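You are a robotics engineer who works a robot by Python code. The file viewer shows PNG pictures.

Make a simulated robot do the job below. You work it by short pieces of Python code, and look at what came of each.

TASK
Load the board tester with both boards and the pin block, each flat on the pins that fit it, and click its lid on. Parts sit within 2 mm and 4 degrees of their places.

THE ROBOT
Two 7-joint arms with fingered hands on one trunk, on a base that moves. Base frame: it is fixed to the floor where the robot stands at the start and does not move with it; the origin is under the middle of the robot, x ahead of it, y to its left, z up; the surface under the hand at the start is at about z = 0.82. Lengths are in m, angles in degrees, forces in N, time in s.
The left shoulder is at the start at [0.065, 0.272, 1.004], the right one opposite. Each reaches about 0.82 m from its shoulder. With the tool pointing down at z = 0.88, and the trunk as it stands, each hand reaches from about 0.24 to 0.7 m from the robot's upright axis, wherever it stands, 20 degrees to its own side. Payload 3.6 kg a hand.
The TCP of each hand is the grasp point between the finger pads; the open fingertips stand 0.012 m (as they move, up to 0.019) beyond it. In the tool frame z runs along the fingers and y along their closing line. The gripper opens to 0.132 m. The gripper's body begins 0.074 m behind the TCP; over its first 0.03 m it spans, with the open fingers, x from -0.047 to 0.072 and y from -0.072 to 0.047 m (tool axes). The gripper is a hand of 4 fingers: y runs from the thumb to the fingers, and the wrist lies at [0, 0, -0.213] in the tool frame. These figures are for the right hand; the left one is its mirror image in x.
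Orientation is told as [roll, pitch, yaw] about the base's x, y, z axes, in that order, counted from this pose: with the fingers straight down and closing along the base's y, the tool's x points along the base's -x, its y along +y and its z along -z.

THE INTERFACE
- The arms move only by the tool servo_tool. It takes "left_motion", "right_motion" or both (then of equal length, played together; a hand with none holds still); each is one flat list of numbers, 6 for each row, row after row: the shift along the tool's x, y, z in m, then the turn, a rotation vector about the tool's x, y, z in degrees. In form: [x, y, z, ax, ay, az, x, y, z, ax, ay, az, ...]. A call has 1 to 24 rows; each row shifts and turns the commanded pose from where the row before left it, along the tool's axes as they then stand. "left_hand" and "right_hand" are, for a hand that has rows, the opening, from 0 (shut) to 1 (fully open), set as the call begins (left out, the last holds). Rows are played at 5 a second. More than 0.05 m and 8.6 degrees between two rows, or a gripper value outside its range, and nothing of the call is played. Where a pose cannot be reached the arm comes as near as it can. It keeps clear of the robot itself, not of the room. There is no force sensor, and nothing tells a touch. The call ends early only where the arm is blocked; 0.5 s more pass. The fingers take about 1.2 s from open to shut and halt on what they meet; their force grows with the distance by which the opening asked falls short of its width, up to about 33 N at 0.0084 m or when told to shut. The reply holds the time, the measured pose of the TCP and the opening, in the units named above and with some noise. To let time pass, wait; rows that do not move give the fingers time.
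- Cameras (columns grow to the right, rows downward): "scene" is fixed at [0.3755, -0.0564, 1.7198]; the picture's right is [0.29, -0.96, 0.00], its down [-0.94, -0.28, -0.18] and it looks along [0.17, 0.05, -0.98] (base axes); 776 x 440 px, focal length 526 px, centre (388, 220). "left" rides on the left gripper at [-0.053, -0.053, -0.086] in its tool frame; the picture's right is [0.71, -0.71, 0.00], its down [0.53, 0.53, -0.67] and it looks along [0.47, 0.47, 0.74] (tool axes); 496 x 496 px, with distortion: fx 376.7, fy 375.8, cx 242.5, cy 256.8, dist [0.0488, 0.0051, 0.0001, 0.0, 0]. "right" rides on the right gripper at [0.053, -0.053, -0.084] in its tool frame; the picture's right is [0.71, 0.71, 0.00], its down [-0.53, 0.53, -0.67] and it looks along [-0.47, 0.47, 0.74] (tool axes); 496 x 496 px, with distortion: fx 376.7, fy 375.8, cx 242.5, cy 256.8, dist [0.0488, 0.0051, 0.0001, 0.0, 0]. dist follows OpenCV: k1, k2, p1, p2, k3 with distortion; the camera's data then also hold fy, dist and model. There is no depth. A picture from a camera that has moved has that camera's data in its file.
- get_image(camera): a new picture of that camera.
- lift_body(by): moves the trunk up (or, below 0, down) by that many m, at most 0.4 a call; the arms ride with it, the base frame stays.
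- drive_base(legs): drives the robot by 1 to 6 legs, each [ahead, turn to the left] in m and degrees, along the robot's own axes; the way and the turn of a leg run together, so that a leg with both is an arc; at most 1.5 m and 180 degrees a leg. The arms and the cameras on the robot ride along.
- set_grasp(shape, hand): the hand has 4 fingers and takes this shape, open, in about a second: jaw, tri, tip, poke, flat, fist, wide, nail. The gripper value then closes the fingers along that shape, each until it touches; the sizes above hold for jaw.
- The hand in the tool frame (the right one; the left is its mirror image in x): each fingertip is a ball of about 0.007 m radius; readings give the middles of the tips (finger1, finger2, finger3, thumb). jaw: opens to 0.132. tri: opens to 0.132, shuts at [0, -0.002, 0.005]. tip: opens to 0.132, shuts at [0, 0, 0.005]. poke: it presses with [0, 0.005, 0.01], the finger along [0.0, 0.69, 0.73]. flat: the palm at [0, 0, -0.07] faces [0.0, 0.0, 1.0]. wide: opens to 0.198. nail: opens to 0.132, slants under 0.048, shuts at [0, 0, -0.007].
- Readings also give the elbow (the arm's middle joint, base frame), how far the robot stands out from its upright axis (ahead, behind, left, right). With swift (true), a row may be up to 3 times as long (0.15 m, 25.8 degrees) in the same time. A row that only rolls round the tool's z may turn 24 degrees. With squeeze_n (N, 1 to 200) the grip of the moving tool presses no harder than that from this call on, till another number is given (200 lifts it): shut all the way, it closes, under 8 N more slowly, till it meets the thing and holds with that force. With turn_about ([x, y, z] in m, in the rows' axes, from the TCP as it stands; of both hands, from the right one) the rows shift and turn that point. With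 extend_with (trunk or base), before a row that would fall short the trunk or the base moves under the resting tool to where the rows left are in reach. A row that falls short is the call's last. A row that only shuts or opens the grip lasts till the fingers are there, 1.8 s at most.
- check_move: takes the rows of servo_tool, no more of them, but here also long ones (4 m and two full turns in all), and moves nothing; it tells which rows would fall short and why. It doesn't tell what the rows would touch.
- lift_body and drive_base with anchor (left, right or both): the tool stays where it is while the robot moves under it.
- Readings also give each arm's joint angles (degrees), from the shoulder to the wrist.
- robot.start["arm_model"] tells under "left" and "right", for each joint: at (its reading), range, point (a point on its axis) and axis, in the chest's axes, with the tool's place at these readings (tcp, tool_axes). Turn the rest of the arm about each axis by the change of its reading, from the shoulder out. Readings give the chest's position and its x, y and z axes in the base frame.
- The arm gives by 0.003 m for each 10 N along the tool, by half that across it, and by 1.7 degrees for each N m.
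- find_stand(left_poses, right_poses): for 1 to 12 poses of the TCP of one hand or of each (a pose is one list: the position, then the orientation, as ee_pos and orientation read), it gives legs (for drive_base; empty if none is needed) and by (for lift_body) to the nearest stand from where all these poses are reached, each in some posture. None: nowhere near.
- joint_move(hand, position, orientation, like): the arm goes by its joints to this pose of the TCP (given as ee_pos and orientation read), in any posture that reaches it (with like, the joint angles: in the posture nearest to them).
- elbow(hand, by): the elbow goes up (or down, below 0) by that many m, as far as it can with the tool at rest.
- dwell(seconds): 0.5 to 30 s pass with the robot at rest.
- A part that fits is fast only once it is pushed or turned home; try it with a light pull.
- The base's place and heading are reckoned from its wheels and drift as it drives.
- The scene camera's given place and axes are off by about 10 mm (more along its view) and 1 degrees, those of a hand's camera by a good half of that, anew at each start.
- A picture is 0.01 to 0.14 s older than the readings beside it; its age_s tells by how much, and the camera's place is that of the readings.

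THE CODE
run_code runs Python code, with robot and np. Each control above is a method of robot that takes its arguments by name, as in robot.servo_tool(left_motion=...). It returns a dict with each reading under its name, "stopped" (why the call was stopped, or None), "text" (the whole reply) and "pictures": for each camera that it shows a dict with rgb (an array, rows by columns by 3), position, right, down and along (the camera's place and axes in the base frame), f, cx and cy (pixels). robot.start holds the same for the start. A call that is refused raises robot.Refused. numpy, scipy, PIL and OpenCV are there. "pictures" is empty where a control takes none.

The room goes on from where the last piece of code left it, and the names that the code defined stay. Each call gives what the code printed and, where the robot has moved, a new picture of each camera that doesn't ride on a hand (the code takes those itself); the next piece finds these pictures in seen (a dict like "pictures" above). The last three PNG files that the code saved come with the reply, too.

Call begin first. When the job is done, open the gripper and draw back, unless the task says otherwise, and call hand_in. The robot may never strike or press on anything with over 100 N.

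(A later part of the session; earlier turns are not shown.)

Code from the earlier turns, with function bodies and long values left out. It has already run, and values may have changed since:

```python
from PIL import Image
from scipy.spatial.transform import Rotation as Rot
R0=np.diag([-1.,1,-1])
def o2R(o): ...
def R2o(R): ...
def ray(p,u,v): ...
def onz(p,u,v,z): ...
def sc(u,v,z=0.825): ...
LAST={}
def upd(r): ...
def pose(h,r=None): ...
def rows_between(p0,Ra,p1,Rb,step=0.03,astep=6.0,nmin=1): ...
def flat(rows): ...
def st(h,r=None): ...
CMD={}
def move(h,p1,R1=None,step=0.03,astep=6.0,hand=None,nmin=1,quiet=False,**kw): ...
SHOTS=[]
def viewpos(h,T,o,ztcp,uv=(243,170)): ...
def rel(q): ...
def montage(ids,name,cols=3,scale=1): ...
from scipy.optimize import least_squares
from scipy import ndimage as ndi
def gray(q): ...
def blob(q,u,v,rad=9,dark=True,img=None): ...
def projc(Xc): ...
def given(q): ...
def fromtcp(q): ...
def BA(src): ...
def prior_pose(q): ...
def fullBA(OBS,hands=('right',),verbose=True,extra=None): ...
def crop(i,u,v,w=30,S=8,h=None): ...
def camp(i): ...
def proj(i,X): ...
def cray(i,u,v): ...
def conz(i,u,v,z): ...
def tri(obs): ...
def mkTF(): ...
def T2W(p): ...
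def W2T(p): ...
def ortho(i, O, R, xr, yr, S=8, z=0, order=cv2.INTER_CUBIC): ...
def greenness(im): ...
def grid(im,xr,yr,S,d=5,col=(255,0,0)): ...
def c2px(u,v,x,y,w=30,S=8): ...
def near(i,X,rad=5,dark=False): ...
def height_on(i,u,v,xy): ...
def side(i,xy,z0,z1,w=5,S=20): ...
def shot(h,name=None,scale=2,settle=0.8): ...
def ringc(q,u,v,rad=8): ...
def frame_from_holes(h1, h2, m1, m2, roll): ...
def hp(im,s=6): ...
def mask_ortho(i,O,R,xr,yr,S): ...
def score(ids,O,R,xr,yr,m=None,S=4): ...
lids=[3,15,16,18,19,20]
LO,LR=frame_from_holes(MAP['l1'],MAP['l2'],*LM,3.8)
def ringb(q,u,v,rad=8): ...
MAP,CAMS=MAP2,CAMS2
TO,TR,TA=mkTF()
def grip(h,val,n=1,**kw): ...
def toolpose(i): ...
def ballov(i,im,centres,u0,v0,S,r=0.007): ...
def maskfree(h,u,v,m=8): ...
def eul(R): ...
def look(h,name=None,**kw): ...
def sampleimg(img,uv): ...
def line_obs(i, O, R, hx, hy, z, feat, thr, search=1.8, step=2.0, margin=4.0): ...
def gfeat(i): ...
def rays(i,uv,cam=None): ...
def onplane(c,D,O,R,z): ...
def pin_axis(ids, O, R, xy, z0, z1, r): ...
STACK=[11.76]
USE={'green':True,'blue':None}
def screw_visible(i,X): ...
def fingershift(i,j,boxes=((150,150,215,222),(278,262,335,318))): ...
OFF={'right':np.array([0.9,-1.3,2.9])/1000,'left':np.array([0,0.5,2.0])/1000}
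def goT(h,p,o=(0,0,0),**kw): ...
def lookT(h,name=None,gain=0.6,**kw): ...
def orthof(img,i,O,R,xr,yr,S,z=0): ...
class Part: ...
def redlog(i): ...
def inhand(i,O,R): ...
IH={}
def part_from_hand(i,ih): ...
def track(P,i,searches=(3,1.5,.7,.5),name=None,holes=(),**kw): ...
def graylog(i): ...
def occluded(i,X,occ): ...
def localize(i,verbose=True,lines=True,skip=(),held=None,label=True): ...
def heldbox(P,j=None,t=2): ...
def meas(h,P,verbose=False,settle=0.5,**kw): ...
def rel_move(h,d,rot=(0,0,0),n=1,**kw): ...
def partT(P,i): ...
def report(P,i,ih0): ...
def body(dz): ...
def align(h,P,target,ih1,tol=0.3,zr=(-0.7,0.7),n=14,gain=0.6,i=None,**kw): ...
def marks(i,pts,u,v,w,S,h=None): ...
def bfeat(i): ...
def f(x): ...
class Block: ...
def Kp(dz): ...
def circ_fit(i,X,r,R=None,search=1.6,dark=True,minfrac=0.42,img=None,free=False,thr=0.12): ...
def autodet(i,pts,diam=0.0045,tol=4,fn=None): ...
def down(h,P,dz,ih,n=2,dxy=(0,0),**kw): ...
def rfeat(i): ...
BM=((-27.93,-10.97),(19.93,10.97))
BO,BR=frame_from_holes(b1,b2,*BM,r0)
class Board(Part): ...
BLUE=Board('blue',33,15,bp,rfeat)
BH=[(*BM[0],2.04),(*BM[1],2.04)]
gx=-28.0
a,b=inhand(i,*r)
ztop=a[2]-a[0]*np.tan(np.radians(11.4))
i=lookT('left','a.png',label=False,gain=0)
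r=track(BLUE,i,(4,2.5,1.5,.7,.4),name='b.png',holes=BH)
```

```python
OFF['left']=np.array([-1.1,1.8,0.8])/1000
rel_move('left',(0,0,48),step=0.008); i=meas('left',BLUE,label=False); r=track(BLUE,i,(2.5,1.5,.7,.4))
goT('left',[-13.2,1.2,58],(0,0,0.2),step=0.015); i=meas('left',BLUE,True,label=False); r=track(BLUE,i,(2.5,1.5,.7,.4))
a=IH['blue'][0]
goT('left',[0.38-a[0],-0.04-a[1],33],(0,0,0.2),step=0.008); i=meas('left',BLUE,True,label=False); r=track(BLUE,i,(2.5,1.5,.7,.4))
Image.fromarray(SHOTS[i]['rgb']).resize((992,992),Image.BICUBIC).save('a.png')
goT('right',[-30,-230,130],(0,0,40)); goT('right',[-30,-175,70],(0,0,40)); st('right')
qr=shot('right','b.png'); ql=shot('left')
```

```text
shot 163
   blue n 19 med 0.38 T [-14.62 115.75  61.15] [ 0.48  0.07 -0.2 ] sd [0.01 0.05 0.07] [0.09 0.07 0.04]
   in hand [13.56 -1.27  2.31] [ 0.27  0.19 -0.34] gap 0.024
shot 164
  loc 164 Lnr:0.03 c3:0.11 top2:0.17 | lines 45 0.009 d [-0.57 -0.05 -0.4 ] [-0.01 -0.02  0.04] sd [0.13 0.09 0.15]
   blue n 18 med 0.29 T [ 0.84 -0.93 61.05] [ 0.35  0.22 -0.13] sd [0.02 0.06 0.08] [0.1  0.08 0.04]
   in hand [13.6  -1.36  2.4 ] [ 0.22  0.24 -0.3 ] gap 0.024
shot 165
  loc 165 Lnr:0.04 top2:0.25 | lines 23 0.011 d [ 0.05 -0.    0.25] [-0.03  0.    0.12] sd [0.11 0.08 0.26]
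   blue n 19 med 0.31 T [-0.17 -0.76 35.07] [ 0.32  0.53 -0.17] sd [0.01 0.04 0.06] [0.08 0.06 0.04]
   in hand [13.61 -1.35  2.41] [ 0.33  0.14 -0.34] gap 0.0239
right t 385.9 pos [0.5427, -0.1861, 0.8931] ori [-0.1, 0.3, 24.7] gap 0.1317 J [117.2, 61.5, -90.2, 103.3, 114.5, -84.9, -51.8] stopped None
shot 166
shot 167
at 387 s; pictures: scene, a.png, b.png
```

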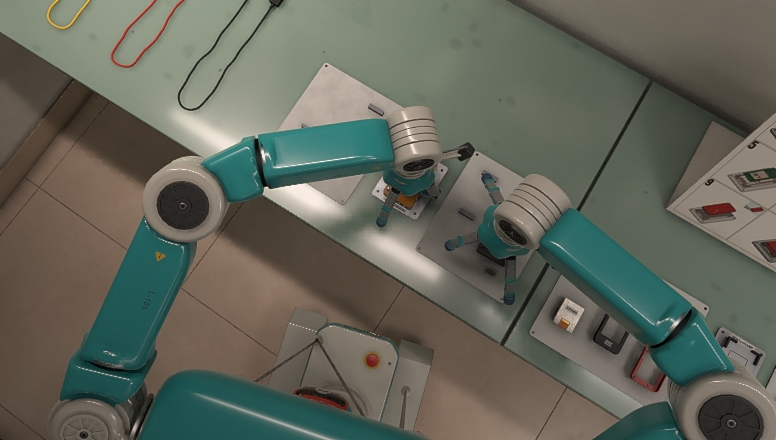

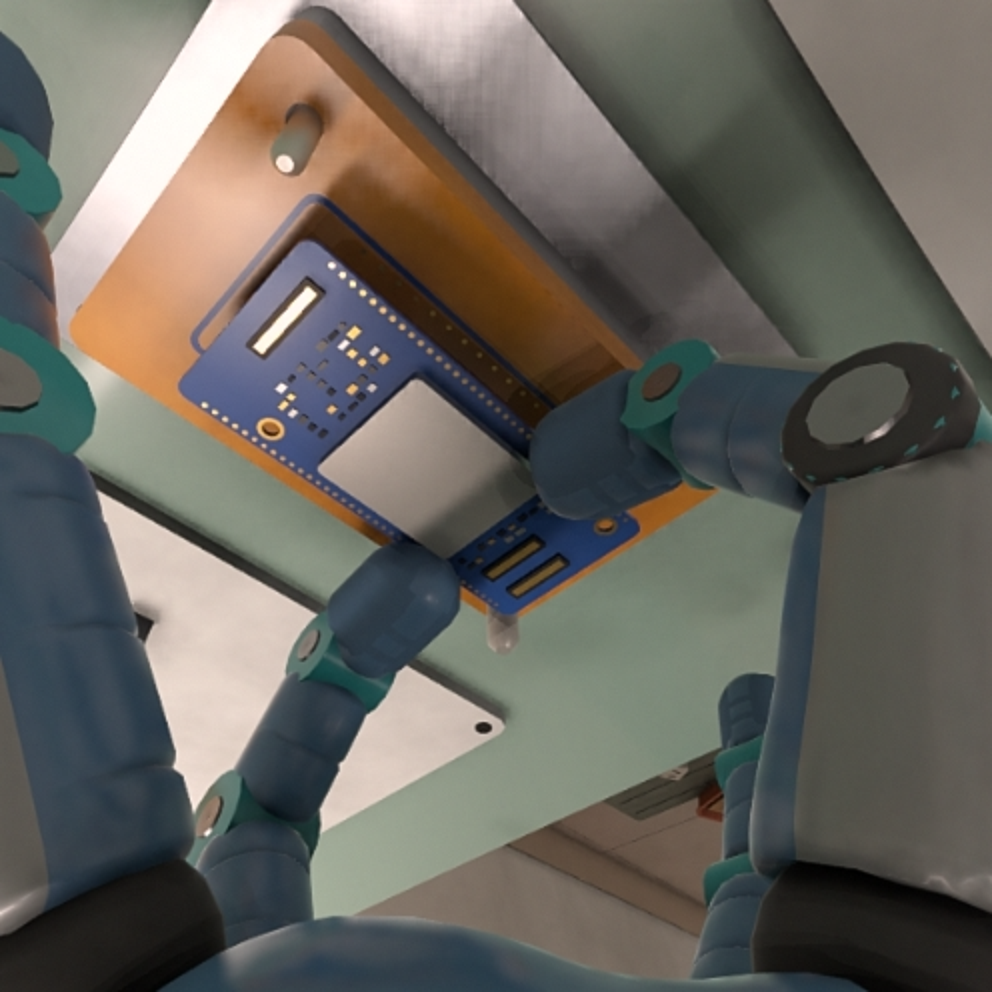

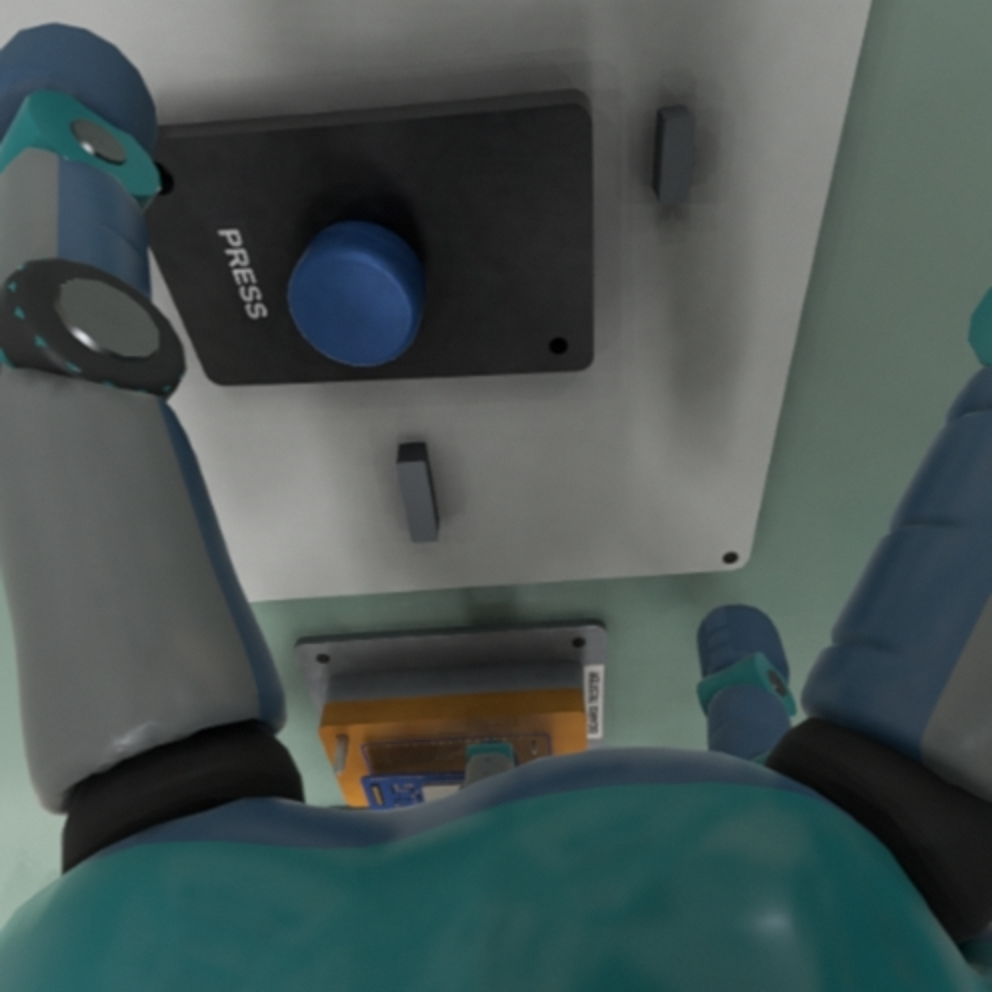

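```python
goT('right',[-15,-172,120],(0,0,42)); qr=shot('right','b.png'); jr=qr['id']; jl=meas('left',BLUE,True,label=False)
localize(jr,held=heldbox(BLUE,jl),label=False)
r=track(BLUE,jl,(.7,.4))
for m in BM:
    X=r[0]+r[1]@np.r_[m,0]/1000; ob=[]
    for j in (jl,jr):
        o=circ_fit(j,X,2.04,r[1],search=0.8,dark=False,img=rfeat(j),free=True,minfrac=0.45,thr=0.06)
        if o: ob.append((j,*o[0])); print(j,round(o[1],2),round(o[2],2),o[3].round(2),end='; ')
    if len(ob)==2: Y,e=tri(ob); print(((Y-X)@TR*1000).round(2),e)
Image.fromarray(np.vstack([BLUE.show(j,*r,None,BH) for j in (jl,jr)])).save('a.png')
```

```text
shot 168
shot 169
  loc 169 Lnr:0.05 top2:0.25 | lines 22 0.017 d [0.06 0.03 0.2 ] [-0.04  0.    0.13] sd [0.11 0.08 0.26]
  loc 168 Rnl:0.02 c2:0.09 c3:0.11 | lines 0  d [-0.34 -0.64  0.36] [-0.01  0.01  0.  ] sd [0.29 0.29 0.27]
   blue n 19 med 0.3 T [-0.14 -0.73 35.1 ] [ 0.34  0.53 -0.15] sd [0.01 0.05 0.06] [0.08 0.06 0.04]
   in hand [13.61 -1.34  2.4 ] [ 0.35  0.15 -0.34] gap 0.0239
169 1.92 0.92 [-0.01 -0.05]; 168 2.27 0.81 [0.01 0.21]; [ 0.06 -0.09  0.17] [array([0.01, 0.2 ]), array([-0.05, -0.07])]
169 1.95 1.0 [0.01 0.01]; 168 2.29 0.81 [0.07 0.32]; [ 0.05 -0.18  0.32] [array([0.04, 0.18]), array([-0.05, -0.04])]
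at 390 s; pictures: scene, b.png, a.png
```

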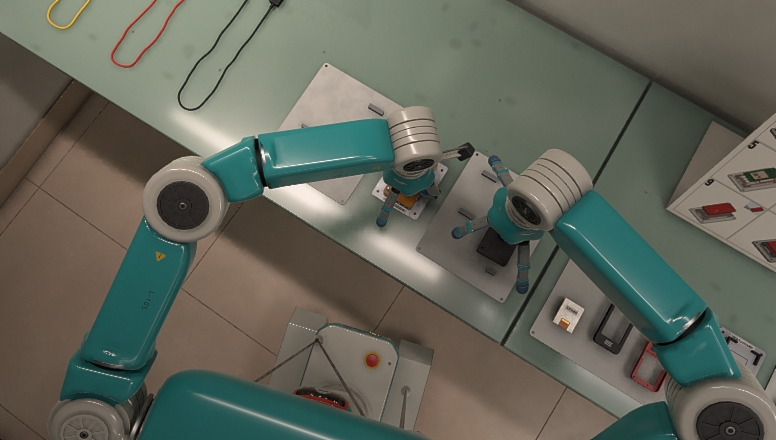

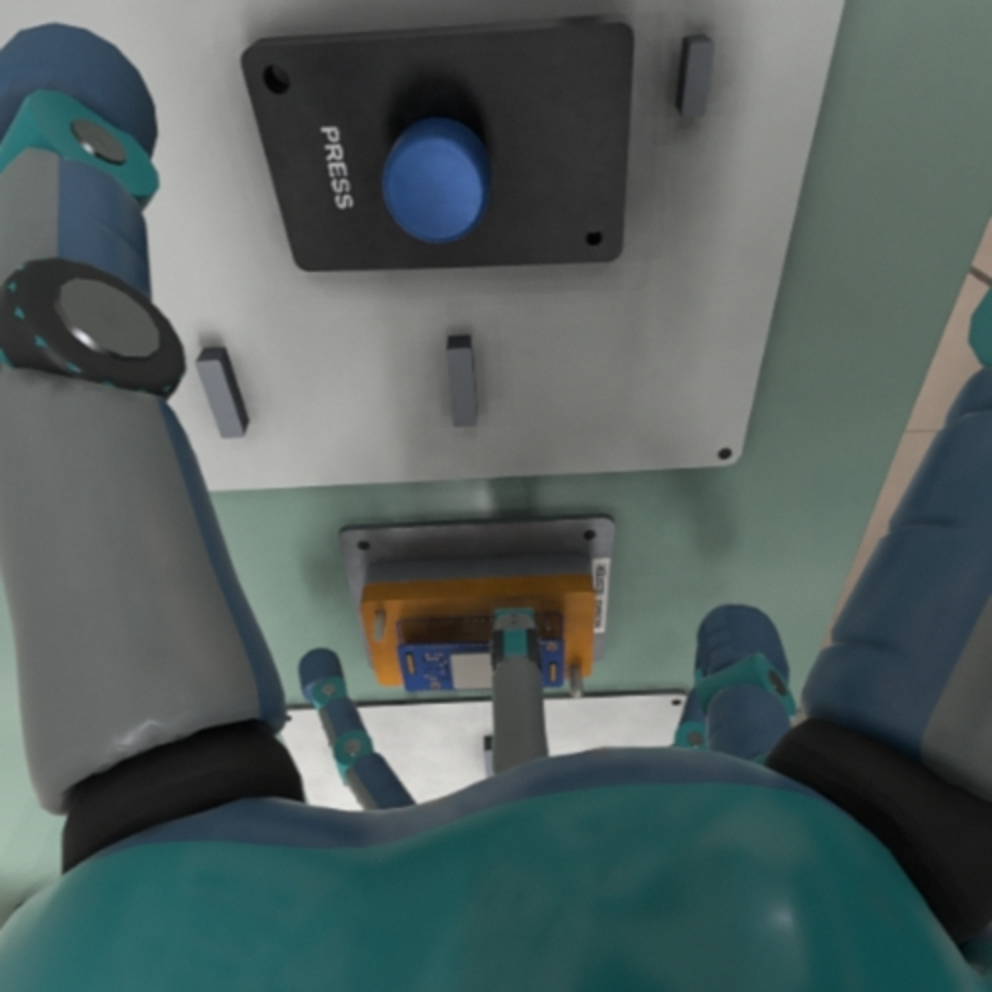

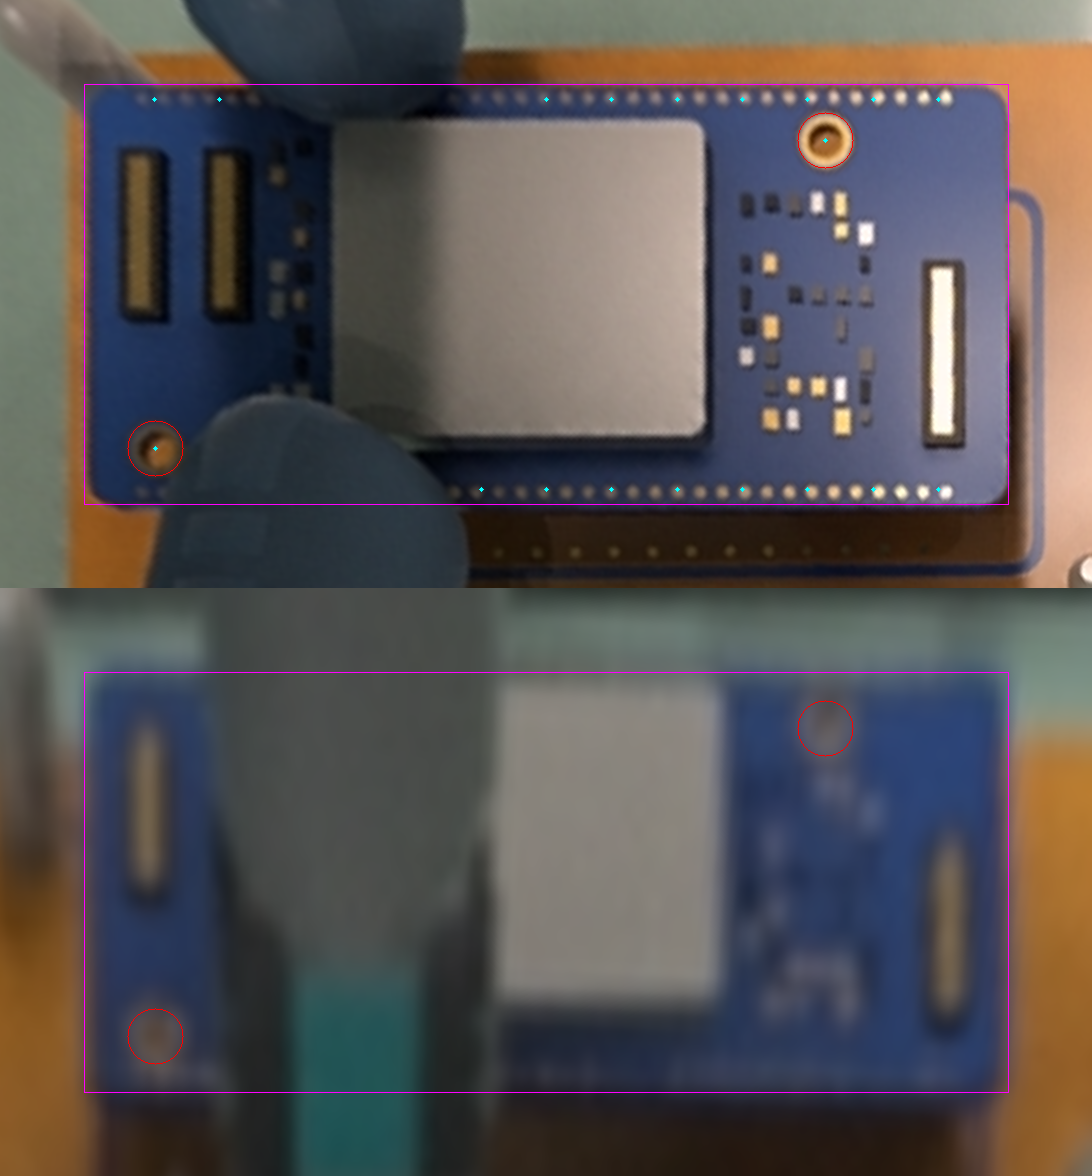

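```python
move('right',[0.56,-0.27,0.99],[0,0,-15],quiet=True)
IHB1=IH['blue']; IH['blue']=(IHB1[0]+[0.08,-0.14,0.25],IHB1[1])
for dz in (4,-4,3,-3):
    body(dz); i=meas('left',BLUE,label=False); p,e=partT(BLUE,i); print(p.round(2),e.round(2),[x.round(2) for x in report(BLUE,i,IHB1)],LAST['left_elbow'],LAST['right_elbow'])
TGT=(0.40,-0.04,29.2)
i=align('left',BLUE,TGT,IHB1,i=i,tol=0.25,n=20,label=False)
```

```text
shot 170
[ 0.48 -0.12 39.15] [ 0.35  0.55 -0.15] [array([-0.02, -0.05, -0.01]), array([-0.1 ,  0.09,  0.04])] [0.4515, 0.2254, 1.0679] [0.3848, -0.4595, 1.077]
shot 171
[ 0.08 -0.16 35.69] [ 0.24  0.59 -0.19] [array([-0.02, -0.05, -0.01]), array([ 0.01,  0.04, -0.  ])] [0.4558, 0.2268, 1.0512] [0.3851, -0.4624, 1.0779]
shot 172
[ 0.56 -0.34 38.26] [ 0.32  0.57 -0.18] [array([-0.02, -0.05, -0.01]), array([0.01, 0.06, 0.02])] [0.4544, 0.2243, 1.0489] [0.3839, -0.4627, 1.0811]
shot 173
[ 1.100e-01 -1.000e-02  3.552e+01] [ 0.25  0.61 -0.18] [array([-0.02, -0.05, -0.01]), array([ 0.02,  0.05, -0.01])] [0.453, 0.2274, 1.0423] [0.3866, -0.4593, 1.0766]
  part [ 1.100e-01 -1.000e-02  3.552e+01] [ 0.25  0.61 -0.18] slip [-0.02 -0.05 -0.01] [ 0.02  0.05 -0.01] gap 0.0239
shot 174
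  part [ 0.12 -0.91 29.19] [ 0.19 -0.35 -0.23] slip [-0.03 -0.02 -0.06] [ 0.08  0.04 -0.02] gap 0.0239
shot 175
  part [ 1.3   0.37 28.94] [ 0.28 -0.36 -0.21] slip [-0.03 -0.03 -0.04] [ 0.05  0.03 -0.02] gap 0.0239
shot 176
  part [ 0.5  -0.52 29.63] [ 0.24 -0.37 -0.2 ] slip [-0.03 -0.03 -0.05] [ 0.06  0.02 -0.02] gap 0.0239
shot 177
  part [1.000e-02 1.000e-02 2.907e+01] [ 0.24 -0.38 -0.2 ] slip [-0.03 -0.03 -0.05] [ 0.06  0.02 -0.02] gap 0.0239
shot 178
  part [2.000e-02 1.000e-02 2.909e+01] [ 0.24 -0.38 -0.21] slip [-0.03 -0.02 -0.06] [ 0.07  0.03 -0.02] gap 0.0239
shot 179
  part [ 0.88  0.15 29.57] [ 0.26 -0.36 -0.22] slip [-0.03 -0.03 -0.05] [ 0.07  0.03 -0.02] gap 0.0239
shot 180
  part [ 0.88  0.17 29.53] [ 0.26 -0.36 -0.22] slip [-0.02 -0.04 -0.03] [ 0.03  0.03 -0.01] gap 0.0239
shot 181
  part [ 0.9  -0.18 29.06] [ 0.19 -0.39 -0.22] slip [-0.03 -0.04 -0.04] [ 0.05  0.01 -0.02] gap 0.0239
shot 182
  part [-0.13  0.55 27.91] [ 0.31 -0.34 -0.28] slip [-0.03 -0.03 -0.05] [ 0.05  0.03 -0.01] gap 0.0239
shot 183
  part [ 0.39  0.05 29.84] [ 0.26 -0.37 -0.19] slip [-0.03 -0.02 -0.06] [ 0.07  0.02 -0.02] gap 0.0239
at 406 s; pictures: scene
```

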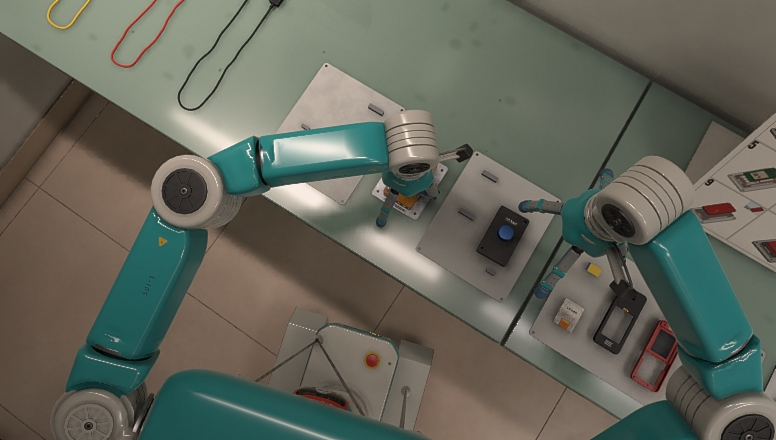

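```python
body(-4.3); i=meas('left',BLUE,True,label=False); p,e=partT(BLUE,i); print(p.round(2),e.round(2),[x.round(2) for x in report(BLUE,i,IHB1)],LAST['left_finger_gap'])
BLUE.show(i,*part_from_hand(i,IHB1),'a.png',BH)
Image.fromarray(SHOTS[i]['rgb']).resize((992,992),Image.BICUBIC).save('b.png')
```

```text
shot 184
  loc 184 Lnr:0.06 top2:0.07 | lines 0  d [1.02 0.27 0.01] [-0.03 -0.02  0.09] sd [0.1  0.08 0.26]
[-0.19 -0.18 25.3 ] [ 0.34 -0.23  0.3 ] [array([-0.02, -0.05, -0.02]), array([ 0.02,  0.03, -0.01])] 0.0239
at 408 s; pictures: scene, a.png, b.png
```

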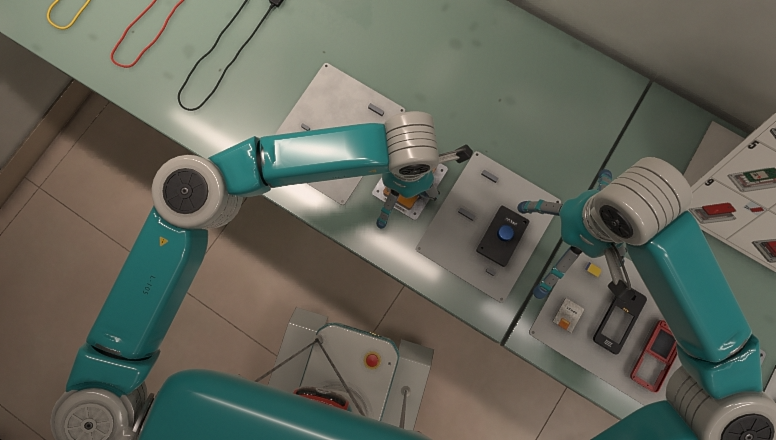

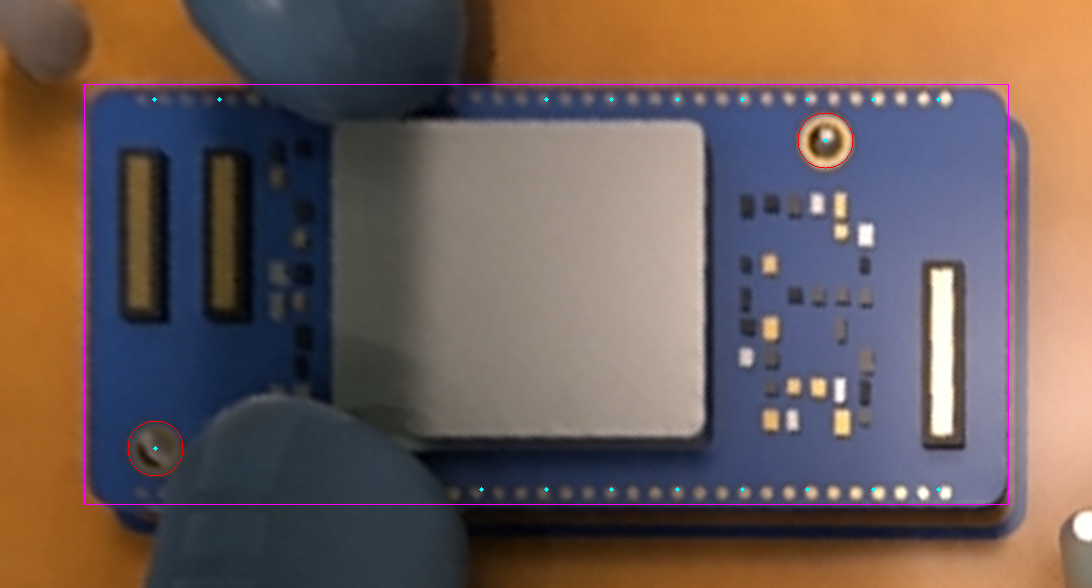

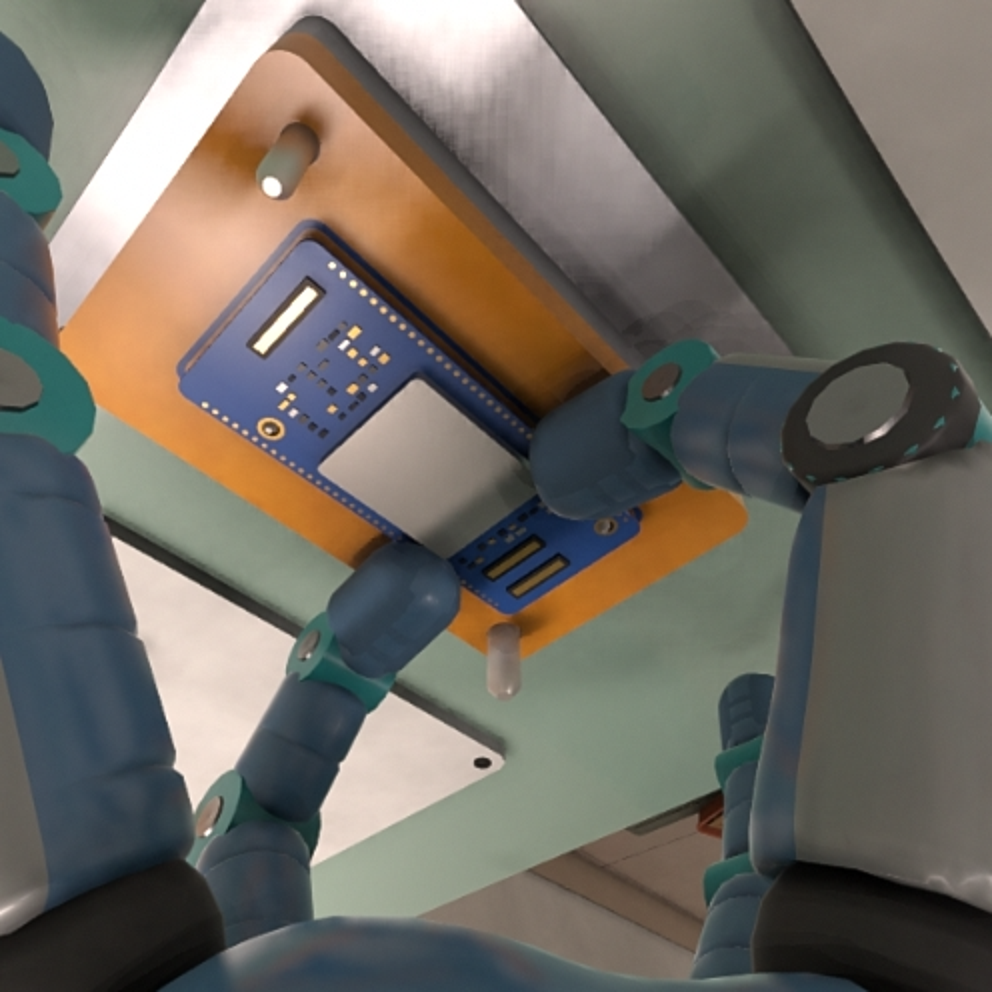

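```python
body(-1.1); i=meas('left',BLUE,True,label=False); IH['blue']=IHB1; r=track(BLUE,i,(1.5,.7,.4)); print(W2T(toolpose(i)[0]))
for v in (0.215,0.25,0.29,0.34):
    grip('left',v,2); i=meas('left',BLUE,False,label=False); r=track(BLUE,i,(2.5,1.5,.7,.4))
BLUE.show(i,*r,'a.png',BH)
Image.fromarray(SHOTS[i]['rgb']).resize((992,992),Image.BICUBIC).save('b.png')
```

```text
shot 185
  loc 185 Lnr:0.06 top2:0.07 | lines 0  d [ 1.52  0.67 -0.41] [-0.05 -0.03  0.08] sd [0.11 0.09 0.27]
   blue n 19 med 0.27 T [ 0.07  0.49 24.  ] [ 0.3  -0.18  0.29] sd [0.01 0.05 0.07] [0.08 0.07 0.04]
   in hand [13.59 -1.41  2.39] [ 0.33  0.2  -0.34] gap 0.0239
[-13.52151554   1.74210474  21.52269103]
left grip 0.215 gap 0.029 tips [[-0.0951, -0.0002, -0.0086], [0.0, 0.021, -0.0077], [0.0967, -0.0005, -0.0093], [0.0, -0.0205, -0.0075]] None
shot 186
   blue n 22 med 0.44 T [-0.    0.32 22.23] [-0.29  0.17  0.18] sd [0.01 0.04 0.06] [0.09 0.07 0.04]
   in hand [13.56 -1.52  0.56] [-0.25  0.55 -0.45] gap 0.0289
left grip 0.25 gap 0.0328 tips [[-0.0949, 0.0001, -0.0092], [0.0006, 0.0226, -0.0066], [0.0959, -0.0003, -0.0098], [0.0004, -0.0231, -0.0075]] None
shot 187
   blue n 23 med 0.53 T [1.000e-02 2.100e-01 2.242e+01] [-0.3   0.07  0.17] sd [0.01 0.04 0.06] [0.09 0.07 0.04]
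   in hand [13.57 -1.52  0.57] [-0.26  0.51 -0.46] gap 0.033
left grip 0.29 gap 0.0371 tips [[-0.0949, 0.0001, -0.0092], [0.0002, 0.0271, -0.0067], [0.0959, -0.0003, -0.0098], [-0.0002, -0.0252, -0.0065]] None
shot 188
   blue n 25 med 0.52 T [-0.    0.24 22.38] [-0.27  0.14  0.18] sd [0.01 0.04 0.06] [0.09 0.07 0.04]
   in hand [13.57 -1.47  0.54] [-0.24  0.57 -0.45] gap 0.0371
left grip 0.34 gap 0.0467 tips [[-0.0949, 0.0001, -0.0092], [-0.0001, 0.0289, -0.0074], [0.0959, -0.0003, -0.0098], [0.0002, -0.0294, -0.007]] None
shot 189
   blue n 26 med 0.57 T [-1.000e-02 -7.000e-02  2.231e+01] [-0.23  0.21  0.06] sd [0.01 0.05 0.06] [0.09 0.07 0.04]
   in hand [13.57 -1.46  0.51] [-0.23  0.58 -0.47] gap 0.0469
at 414 s; pictures: scene, a.png, b.png
```

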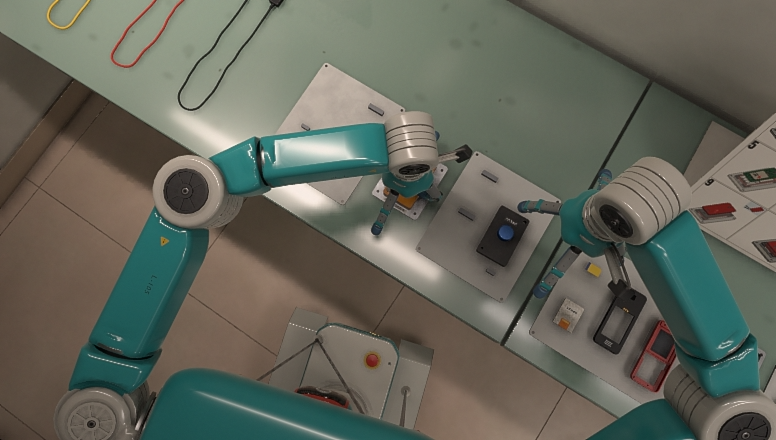

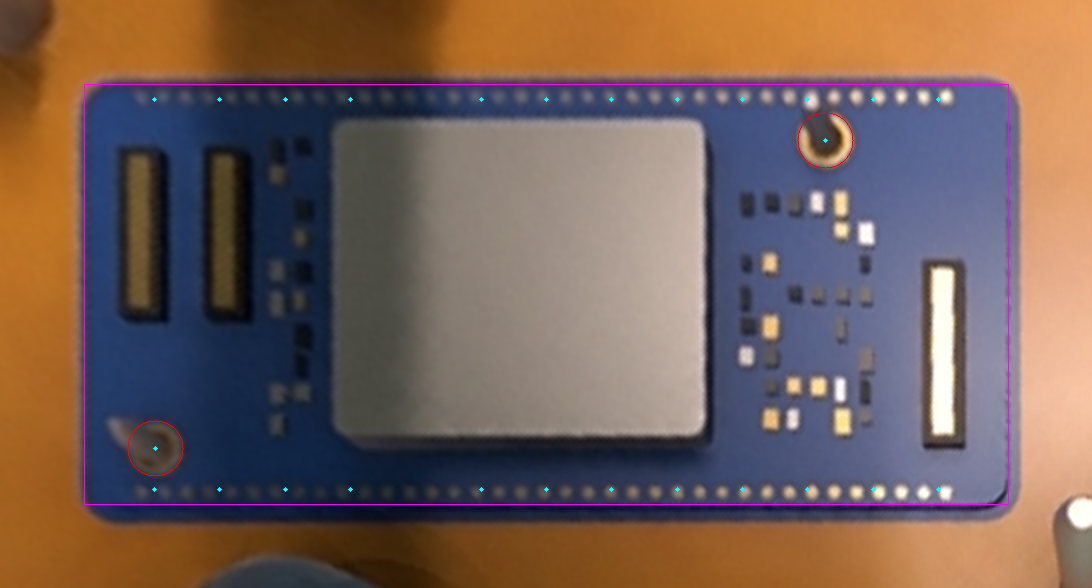

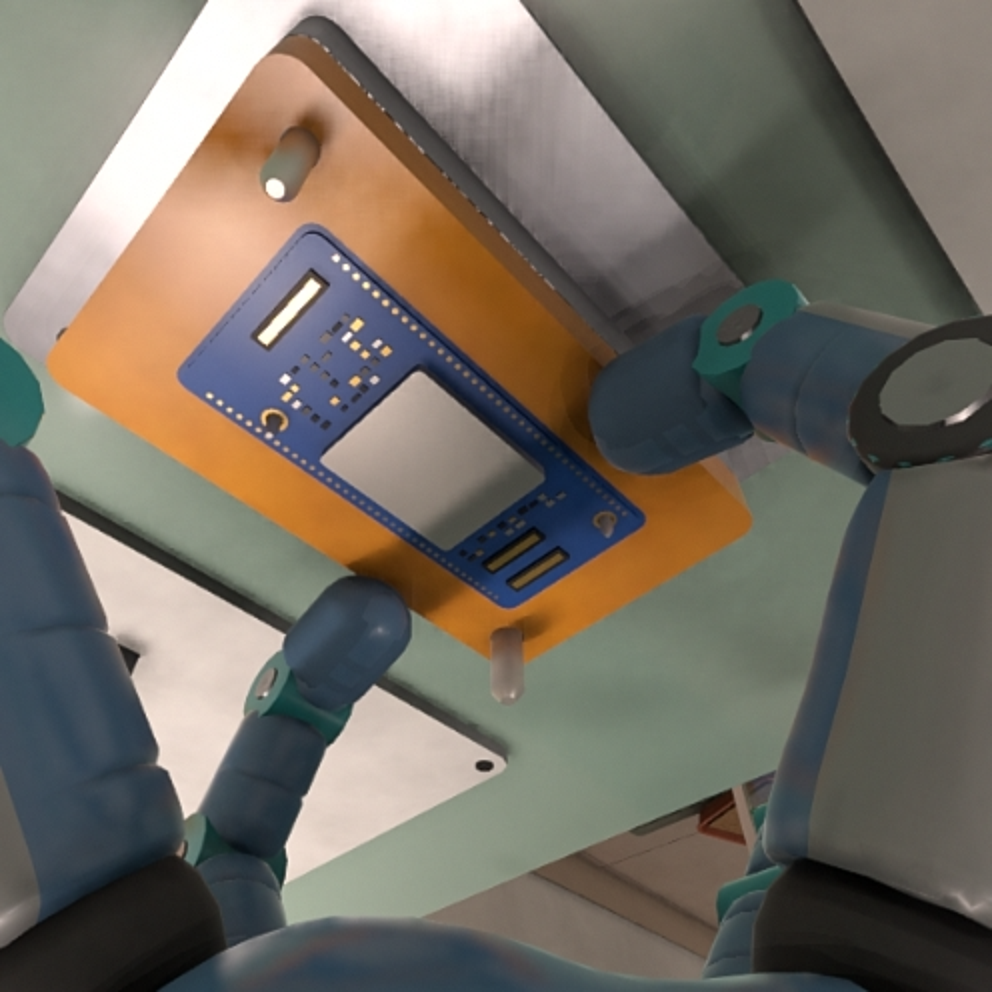

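```python
rel_move('left',(0,0,14),n=3); rel_move('left',(0,0,55))
r=upd(robot.elbow(hand='left',by=0.1)); r=upd(robot.elbow(hand='right',by=0.08)); print(r['left_elbow'],r['right_elbow'],r['chest position'])
grip('left',1.0,4,squeeze_n=200); USE['blue']=None; STACK[0]=23
vs=[]
for o in ([0,0,-60],[0,0,30],[0,0,120]):
    move('left',viewpos('left',T2W([0,0,20]),o,0.91,(243,190)),o,quiet=True); vs.append(meas('left',None,True))
B1=BLUE.fit(vs,T2W([0,0,22.7]),TR,(1.5,.7,.4))
montage(vs,'a.png',3,1.2)
goT('left',[0,200,120],(0,0,135))
def lside(i,w=20,z=(-10,32),S=14):
    c,_=camp(i); n=LR.T@(LO-c); n[2]=0; n/=np.linalg.norm(n); ex=np.cross(n,[0,0,1]); R=LR@np.c_[ex,[0,0,1],-n]
    print(i,'elev',np.degrees(np.arcsin((LR.T@(c-LO))[2]/np.linalg.norm(c-LO))).round(1))
    return grid(np.clip(ortho(i,LO,R,(-w,w),z,S)*1.6,0,255).astype(np.uint8),(-w,w),z,S,2)
Image.fromarray(np.hstack([lside(j,z=(-14,38)) for j in (44,153,vs[2])])).save('b.png')
```

```text
[0.396, 0.1831, 1.1656] [0.3471, -0.4589, 1.147] [0.1115, -0.0007, 0.9609]
left grip 1.0 gap 0.1312 tips [[-0.0949, 0.0001, -0.0092], [-0.0005, 0.0731, 0.0054], [0.0959, -0.0003, -0.0098], [0.0006, -0.0735, 0.0053]] None
shot 190
  loc 190 Lfr:0.05 Lnl:0.07 Lnr:0.13 c2:0.07 c3:0.06 top1:0.55 top2:0.25 | lines 0  d [0.24 0.71 0.38] [-0.01 -0.04  0.  ] sd [0.13 0.08 0.12]
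shot 191
  loc 191 Lnr:0.05 Rnl:0.08 c1:0.10 c2:0.05 c3:0.05 c4:0.08 | lines 0  d [0.01 0.11 0.21] [ 0.   -0.04  0.07] sd [0.13 0.15 0.15]
shot 192
  loc 192 Rfl:0.04 Rfr:0.38 Rnl:0.23 c1:0.08 c4:0.12 | lines 0  d [0.64 0.1  0.64] [0.14 0.1  0.08] sd [0.2  0.17 0.19]
   blue n 79 med 1.11 T [ 0.09  0.1  22.55] [ 0.03 -0.05 -0.02] sd [0.01 0.01 0.01] [0.07 0.05 0.02]
44 elev 31.0
153 elev 31.6
192 elev 31.2
at 433 s; pictures: scene, a.png, b.png
```

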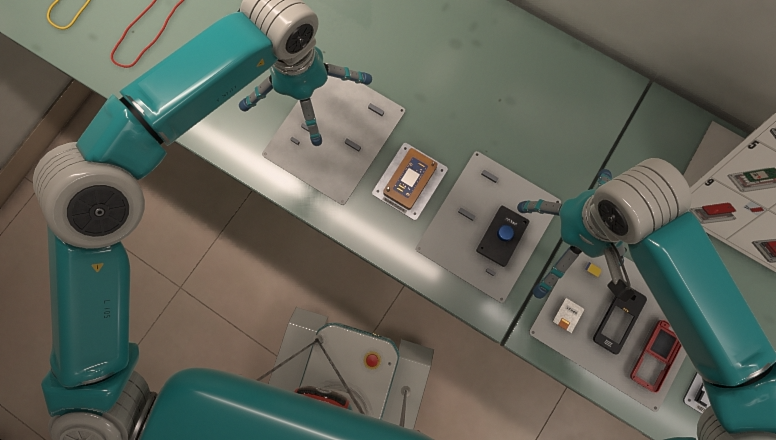

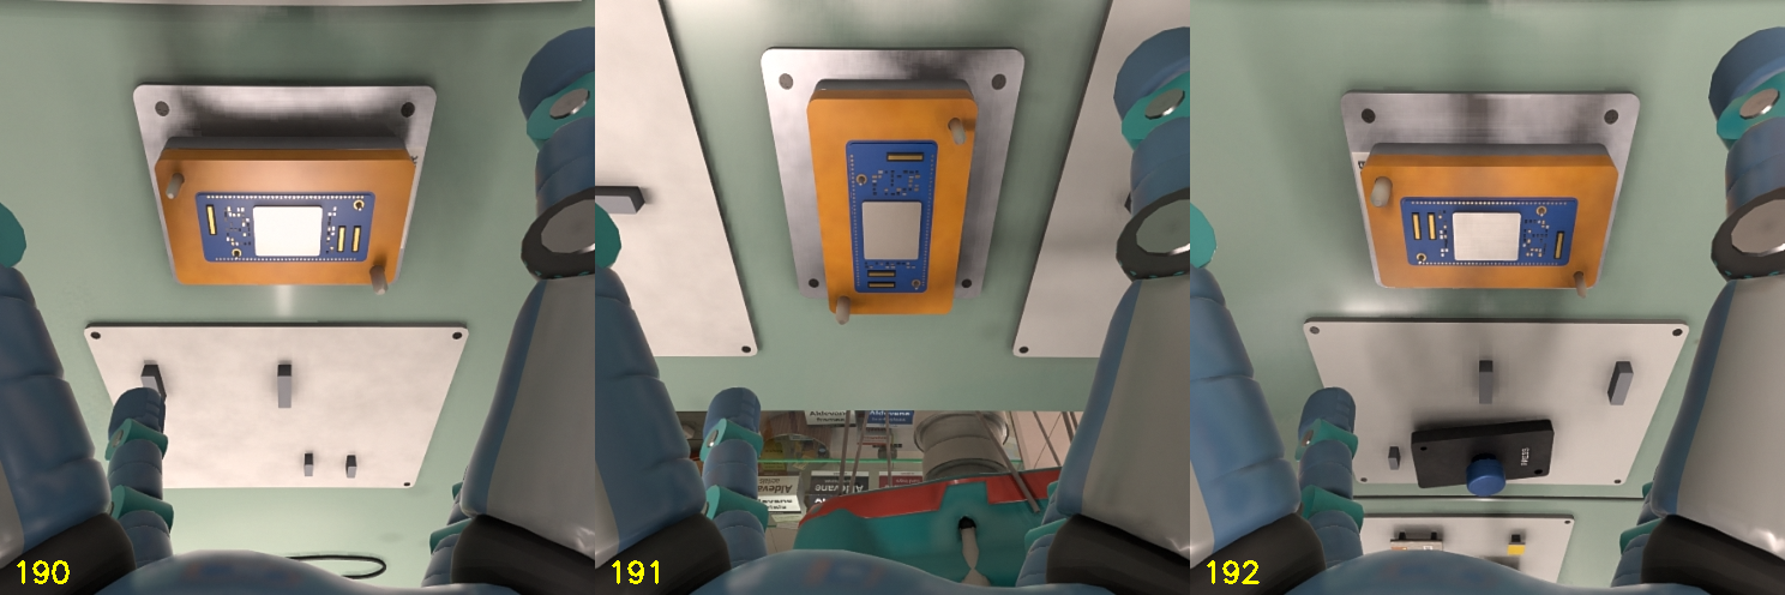

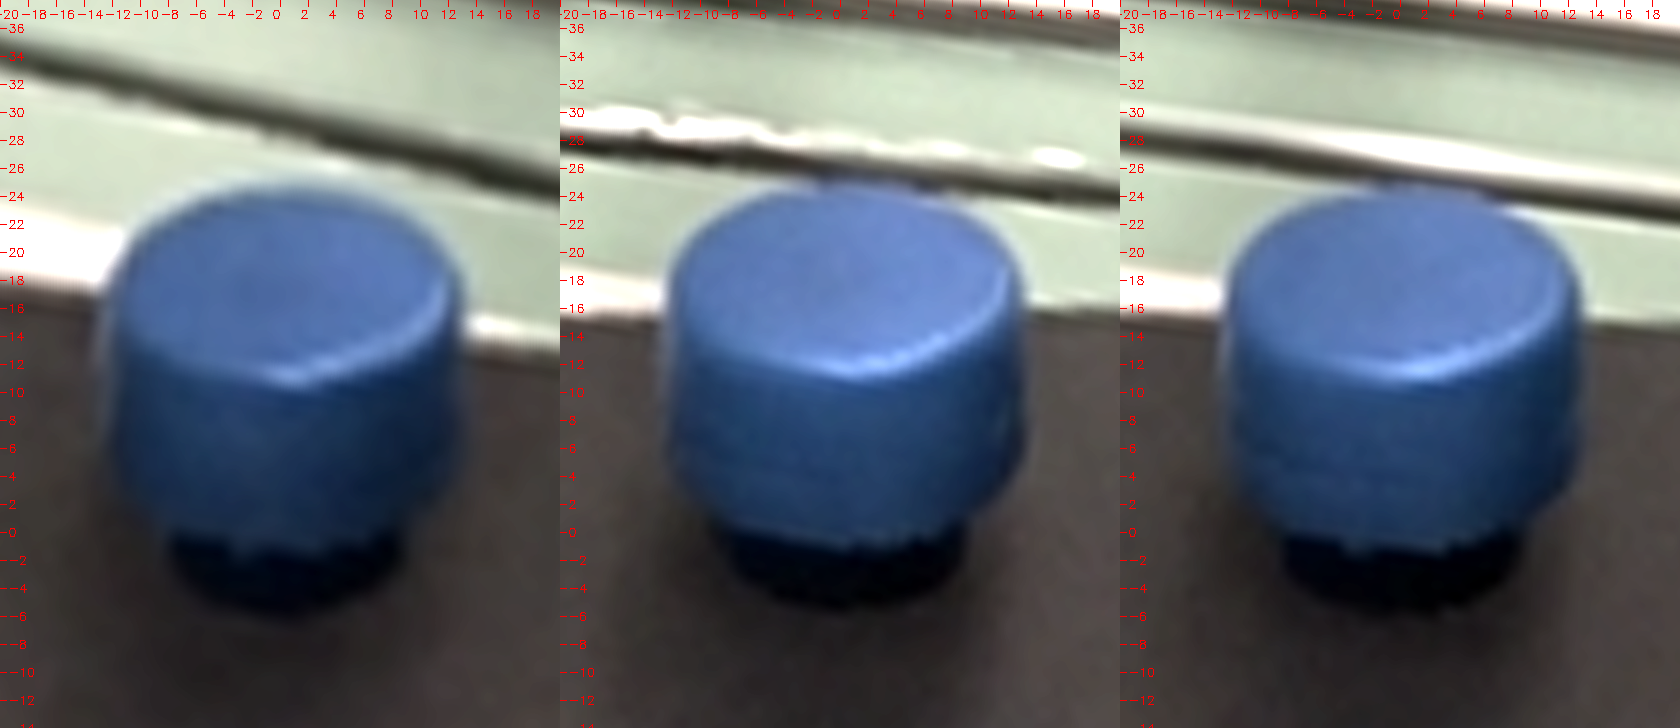

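```python
class Lid(Part):
    holes=[(-38.95,20.95,3.15),(38.95,-20.95,2.15)]; dims=[46.8,27.8,8.0]
    def edges(s,i,O,R,se):
        g=gray(SHOTS[i]); cl=R.T@(camp(i)[0]-O)*1000; hx,hy,t=s.dims; out=[]; d=np.arange(-se-1,se+1.01,0.05)
        for ax,sg in[(0,1),(0,-1),(1,1),(1,-1)]:
            n=np.zeros(3); n[ax]=sg; h=(hx,hy)[ax]; L=(hy,hx)[ax]-8; z=-t if cl[ax]*sg>h else 0.
            for a in np.arange(-L,L+.1,2.5):
                p=n*h; p[1-ax]=a; p[2]=z
                uv=proj(i,O+(p+np.outer(d,n))@R.T/1000)
                if uv.min()<2 or uv.max()>493: continue
                pr=ndi.map_coordinates(g,[uv[:,1],uv[:,0]],order=1); D=ndi.gaussian_filter1d(pr,4,order=1); k=15+D[15:-15].argmax()
                lo,hi=pr[k-15],pr[min(k+15,len(pr)-1)]
                if hi-lo<18 or lo>75 or k in(15,len(d)-16): continue
                w=np.clip(D[k-10:k+11]-0.5*D[k],0,None); c=(w*d[k-10:k+11]).sum()/w.sum()
                out.append((p,n,proj(i,O+R@(p+c*n)/1000)[0]))
        return out
    def fit(s,ids,O,R,searches=(1.5,0.7,0.5),verbose=True,**kw):
        ids=np.atleast_1d(ids); Op,Rp=O.copy(),R.copy()
        for se in searches:
            pre=[]; pe=[]; s.last={}; nh=0
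            for i in ids:
                m=[(o[0],o[1],np.eye(2)*15) for o in Part.match(s,i,O,R,se,0.8)]
                for x,y,r in s.holes:
                    o=circ_fit(i,O+R@np.array([x,y,0])/1000,r,R,search=min(se,1.5),minfrac=0.5,thr=0.08)
                    if o: m.append((np.array([x,y]),o[0],np.eye(2)*25)); nh+=1
                s.last[i]=m
                if m: pre.append((rays(i,[o[1] for o in m]),np.array([o[0] for o in m]),np.array([o[2] for o in m])))
                e=s.edges(i,O,R,se)
                if e: pe.append((rays(i,[o[2] for o in e]),np.array([o[0] for o in e]),np.array([o[1] for o in e])))
            def f(x):
                O2=O+x[:3]; R2=Rot.from_rotvec(x[3:]).as_matrix()@R; r=[]
                for (c,D),P,W in pre: r.append(np.einsum('nij,nj->ni',W,onplane(c,D,O2,R2,0)[:,:2]-P).ravel())
                for (c,D),P,N in pe: r.append(((onplane(c,D,O2,R2,P[:,2])-P)*N).sum(1)/0.2)
                r.append(Rp.T@(O2-Op)*1000/5); r.append(np.degrees(Rot.from_matrix(Rp.T@R2).as_rotvec())/5)
                return np.concatenate(r)
            so=least_squares(f,np.zeros(6),x_scale=[.001]*3+[.02]*3,loss='soft_l1',f_scale=1)
            so=least_squares(f,so.x,x_scale=[.001]*3+[.02]*3,loss='cauchy',f_scale=1.5)
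            O=O+so.x[:3]; R=Rot.from_rotvec(so.x[3:]).as_matrix()@R
        sd=np.sqrt(np.diag(np.linalg.inv(so.jac.T@so.jac))); s.pe=pe
        if verbose: print('  ',s.name,'holes',nh,'pts',sum(len(p[1]) for p in pre),'edges',sum(len(p[1]) for p in pe),'med',np.median(abs(so.fun[:-6])).round(2),'T',W2T(O).round(2),eul(TR.T@R).round(2),'sd',(sd[:3]*1000).round(2),np.degrees(sd[3:]).round(2))
        return O,R
LID=Lid('lid',47,28,[(-28.3,7,3.5,4),(-28.3,0,3.5,4),(-28.3,-7,3.5,4)],graylog)
LM=((-38.95,20.95),(38.95,-20.95)); LO,LR=frame_from_holes(MAP['l1'],MAP['l2'],*LM,3.8)
LID.learn([3,15,16,18,19,20],LO,LR)
for x,y,r in LID.holes: print([np.round(o[1],2) for j in lids for o in [circ_fit(j,LO+LR@np.array([x,y,0])/1000,r,LR,0.7,free=True,thr=0.08)] if o])
res={}
for j in lids:
    e=LID.edges(j,LO,LR,0.8)
    c,D=rays(j,[o[2] for o in e]); P=np.array([o[0] for o in e]); N=np.array([o[1] for o in e]); r=((onplane(c,D,LO,LR,P[:,2])-P)*N).sum(1)
    for k in set(map(tuple,np.c_[N[:,:2],P[:,2]])): m=(np.c_[N[:,:2],P[:,2]]==k).all(1); res.setdefault(k,[]).append(round(float(np.median(r[m])),2))
for k,v in res.items(): print(np.array(k),v)
for j in lids+[168,166]: LID.fit(j,LO,LR)
print(eul(TR.T@LR))
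```

```text
[np.float64(2.85), np.float64(2.85), np.float64(3.0), np.float64(3.0), np.float64(3.04), np.float64(3.05)]
[np.float64(1.86), np.float64(1.97), np.float64(2.02), np.float64(1.75), np.float64(1.77), np.float64(1.66)]
[-1.  0.  0.] [-0.28, -0.2, -0.14, 0.01]
[ 0. -1.  0.] [-0.16, -0.25, -0.01, 0.03, 0.03]
[ 1.  0. -8.] [0.39]
[ 0.  1. -8.] [0.37, -0.16, 0.27]
[ 0. -1. -8.] [0.39]
[0. 1. 0.] [0.0, 0.08, 0.09]
[1. 0. 0.] [0.11, 0.04, 0.16]
[-1.  0. -8.] [0.4, 0.28]
   lid holes 2 pts 5 edges 75 med 0.3 T [  -0.77 -186.68   15.01] [   1.4    -6.53 -178.38] sd [0.07 0.07 0.15] [0.13 0.14 0.09]
   lid holes 2 pts 5 edges 73 med 0.28 T [  -0.59 -185.56   14.52] [   2.2    -6.27 -179.1 ] sd [0.03 0.09 0.2 ] [0.2  0.17 0.08]
   lid holes 2 pts 5 edges 61 med 0.35 T [  -0.25 -186.28   13.6 ] [   0.39   -6.19 -178.37] sd [0.11 0.09 0.31] [0.32 0.3  0.11]
   lid holes 2 pts 5 edges 78 med 0.29 T [  -0.54 -186.23   14.64] [   1.69   -5.19 -178.94] sd [0.03 0.06 0.17] [0.26 0.19 0.07]
   lid holes 2 pts 5 edges 64 med 0.17 T [ 3.0000e-02 -1.8602e+02  1.4720e+01] [   1.8    -5.7  -178.67] sd [0.12 0.04 0.18] [0.46 0.3  0.08]
   lid holes 2 pts 5 edges 90 med 0.29 T [  -0.19 -186.07   14.89] [   2.01   -5.5  -178.73] sd [0.1  0.04 0.19] [0.34 0.16 0.05]
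   lid holes 2 pts 5 edges 86 med 0.3 T [  -0.53 -186.35   14.48] [   0.57   -6.36 -178.6 ] sd [0.04 0.07 0.14] [0.31 0.24 0.1 ]
   lid holes 1 pts 4 edges 90 med 0.28 T [  -0.76 -186.86   14.  ] [   0.98   -6.38 -178.54] sd [0.06 0.05 0.13] [0.23 0.18 0.1 ]
[   1.30346685   -5.59074584 -178.83590222]
at 433 s; pictures: none, as the robot has not moved
```

```python
LID.dims=[46.8,27.8,8.3]; LID.holes=[(-38.95,20.95,3.0),(38.95,-20.95,1.95)]
ol=(1.3,-4.8,-178.8); Rl=TR@Rot.from_euler('xyz',ol,degrees=True).as_matrix()
def Lp(dz): return W2T(LO+LR@[0,0,-0.0035]+Rl@[0,0,0.005+dz/1000])
r=upd(robot.set_grasp(shape='tip',hand='right'))
goT('right',[0,-186,110],(0,0,-60),astep=8); goT('right',[0,-186,100],(0,0,-120),astep=8); st('right')
p0,Ra=CMD['right']
rows=rows_between(p0,Ra,T2W(Lp(60)),Rl@R0,1,30)+rows_between(T2W(Lp(60)),Rl@R0,T2W(Lp(0)),Rl@R0,1,30)
print(robot.check_move(right_motion=flat(rows))['text'])
```

```text
right t 438.1 pos [0.5654, -0.2042, 0.9251] ori [0.0, -0.1, -135.4] gap 0.1318 J [133.8, 60.1, -110.4, 95.4, 126.5, -79.7, 95.5] stopped None
every row is in reach
right fingertips at the last pose, as now bent (base frame): [[0.659, -0.23, 0.843], [0.548, -0.276, 0.838], [0.474, -0.183, 0.859], [0.583, -0.136, 0.835]]
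at 438 s; pictures: scene
```

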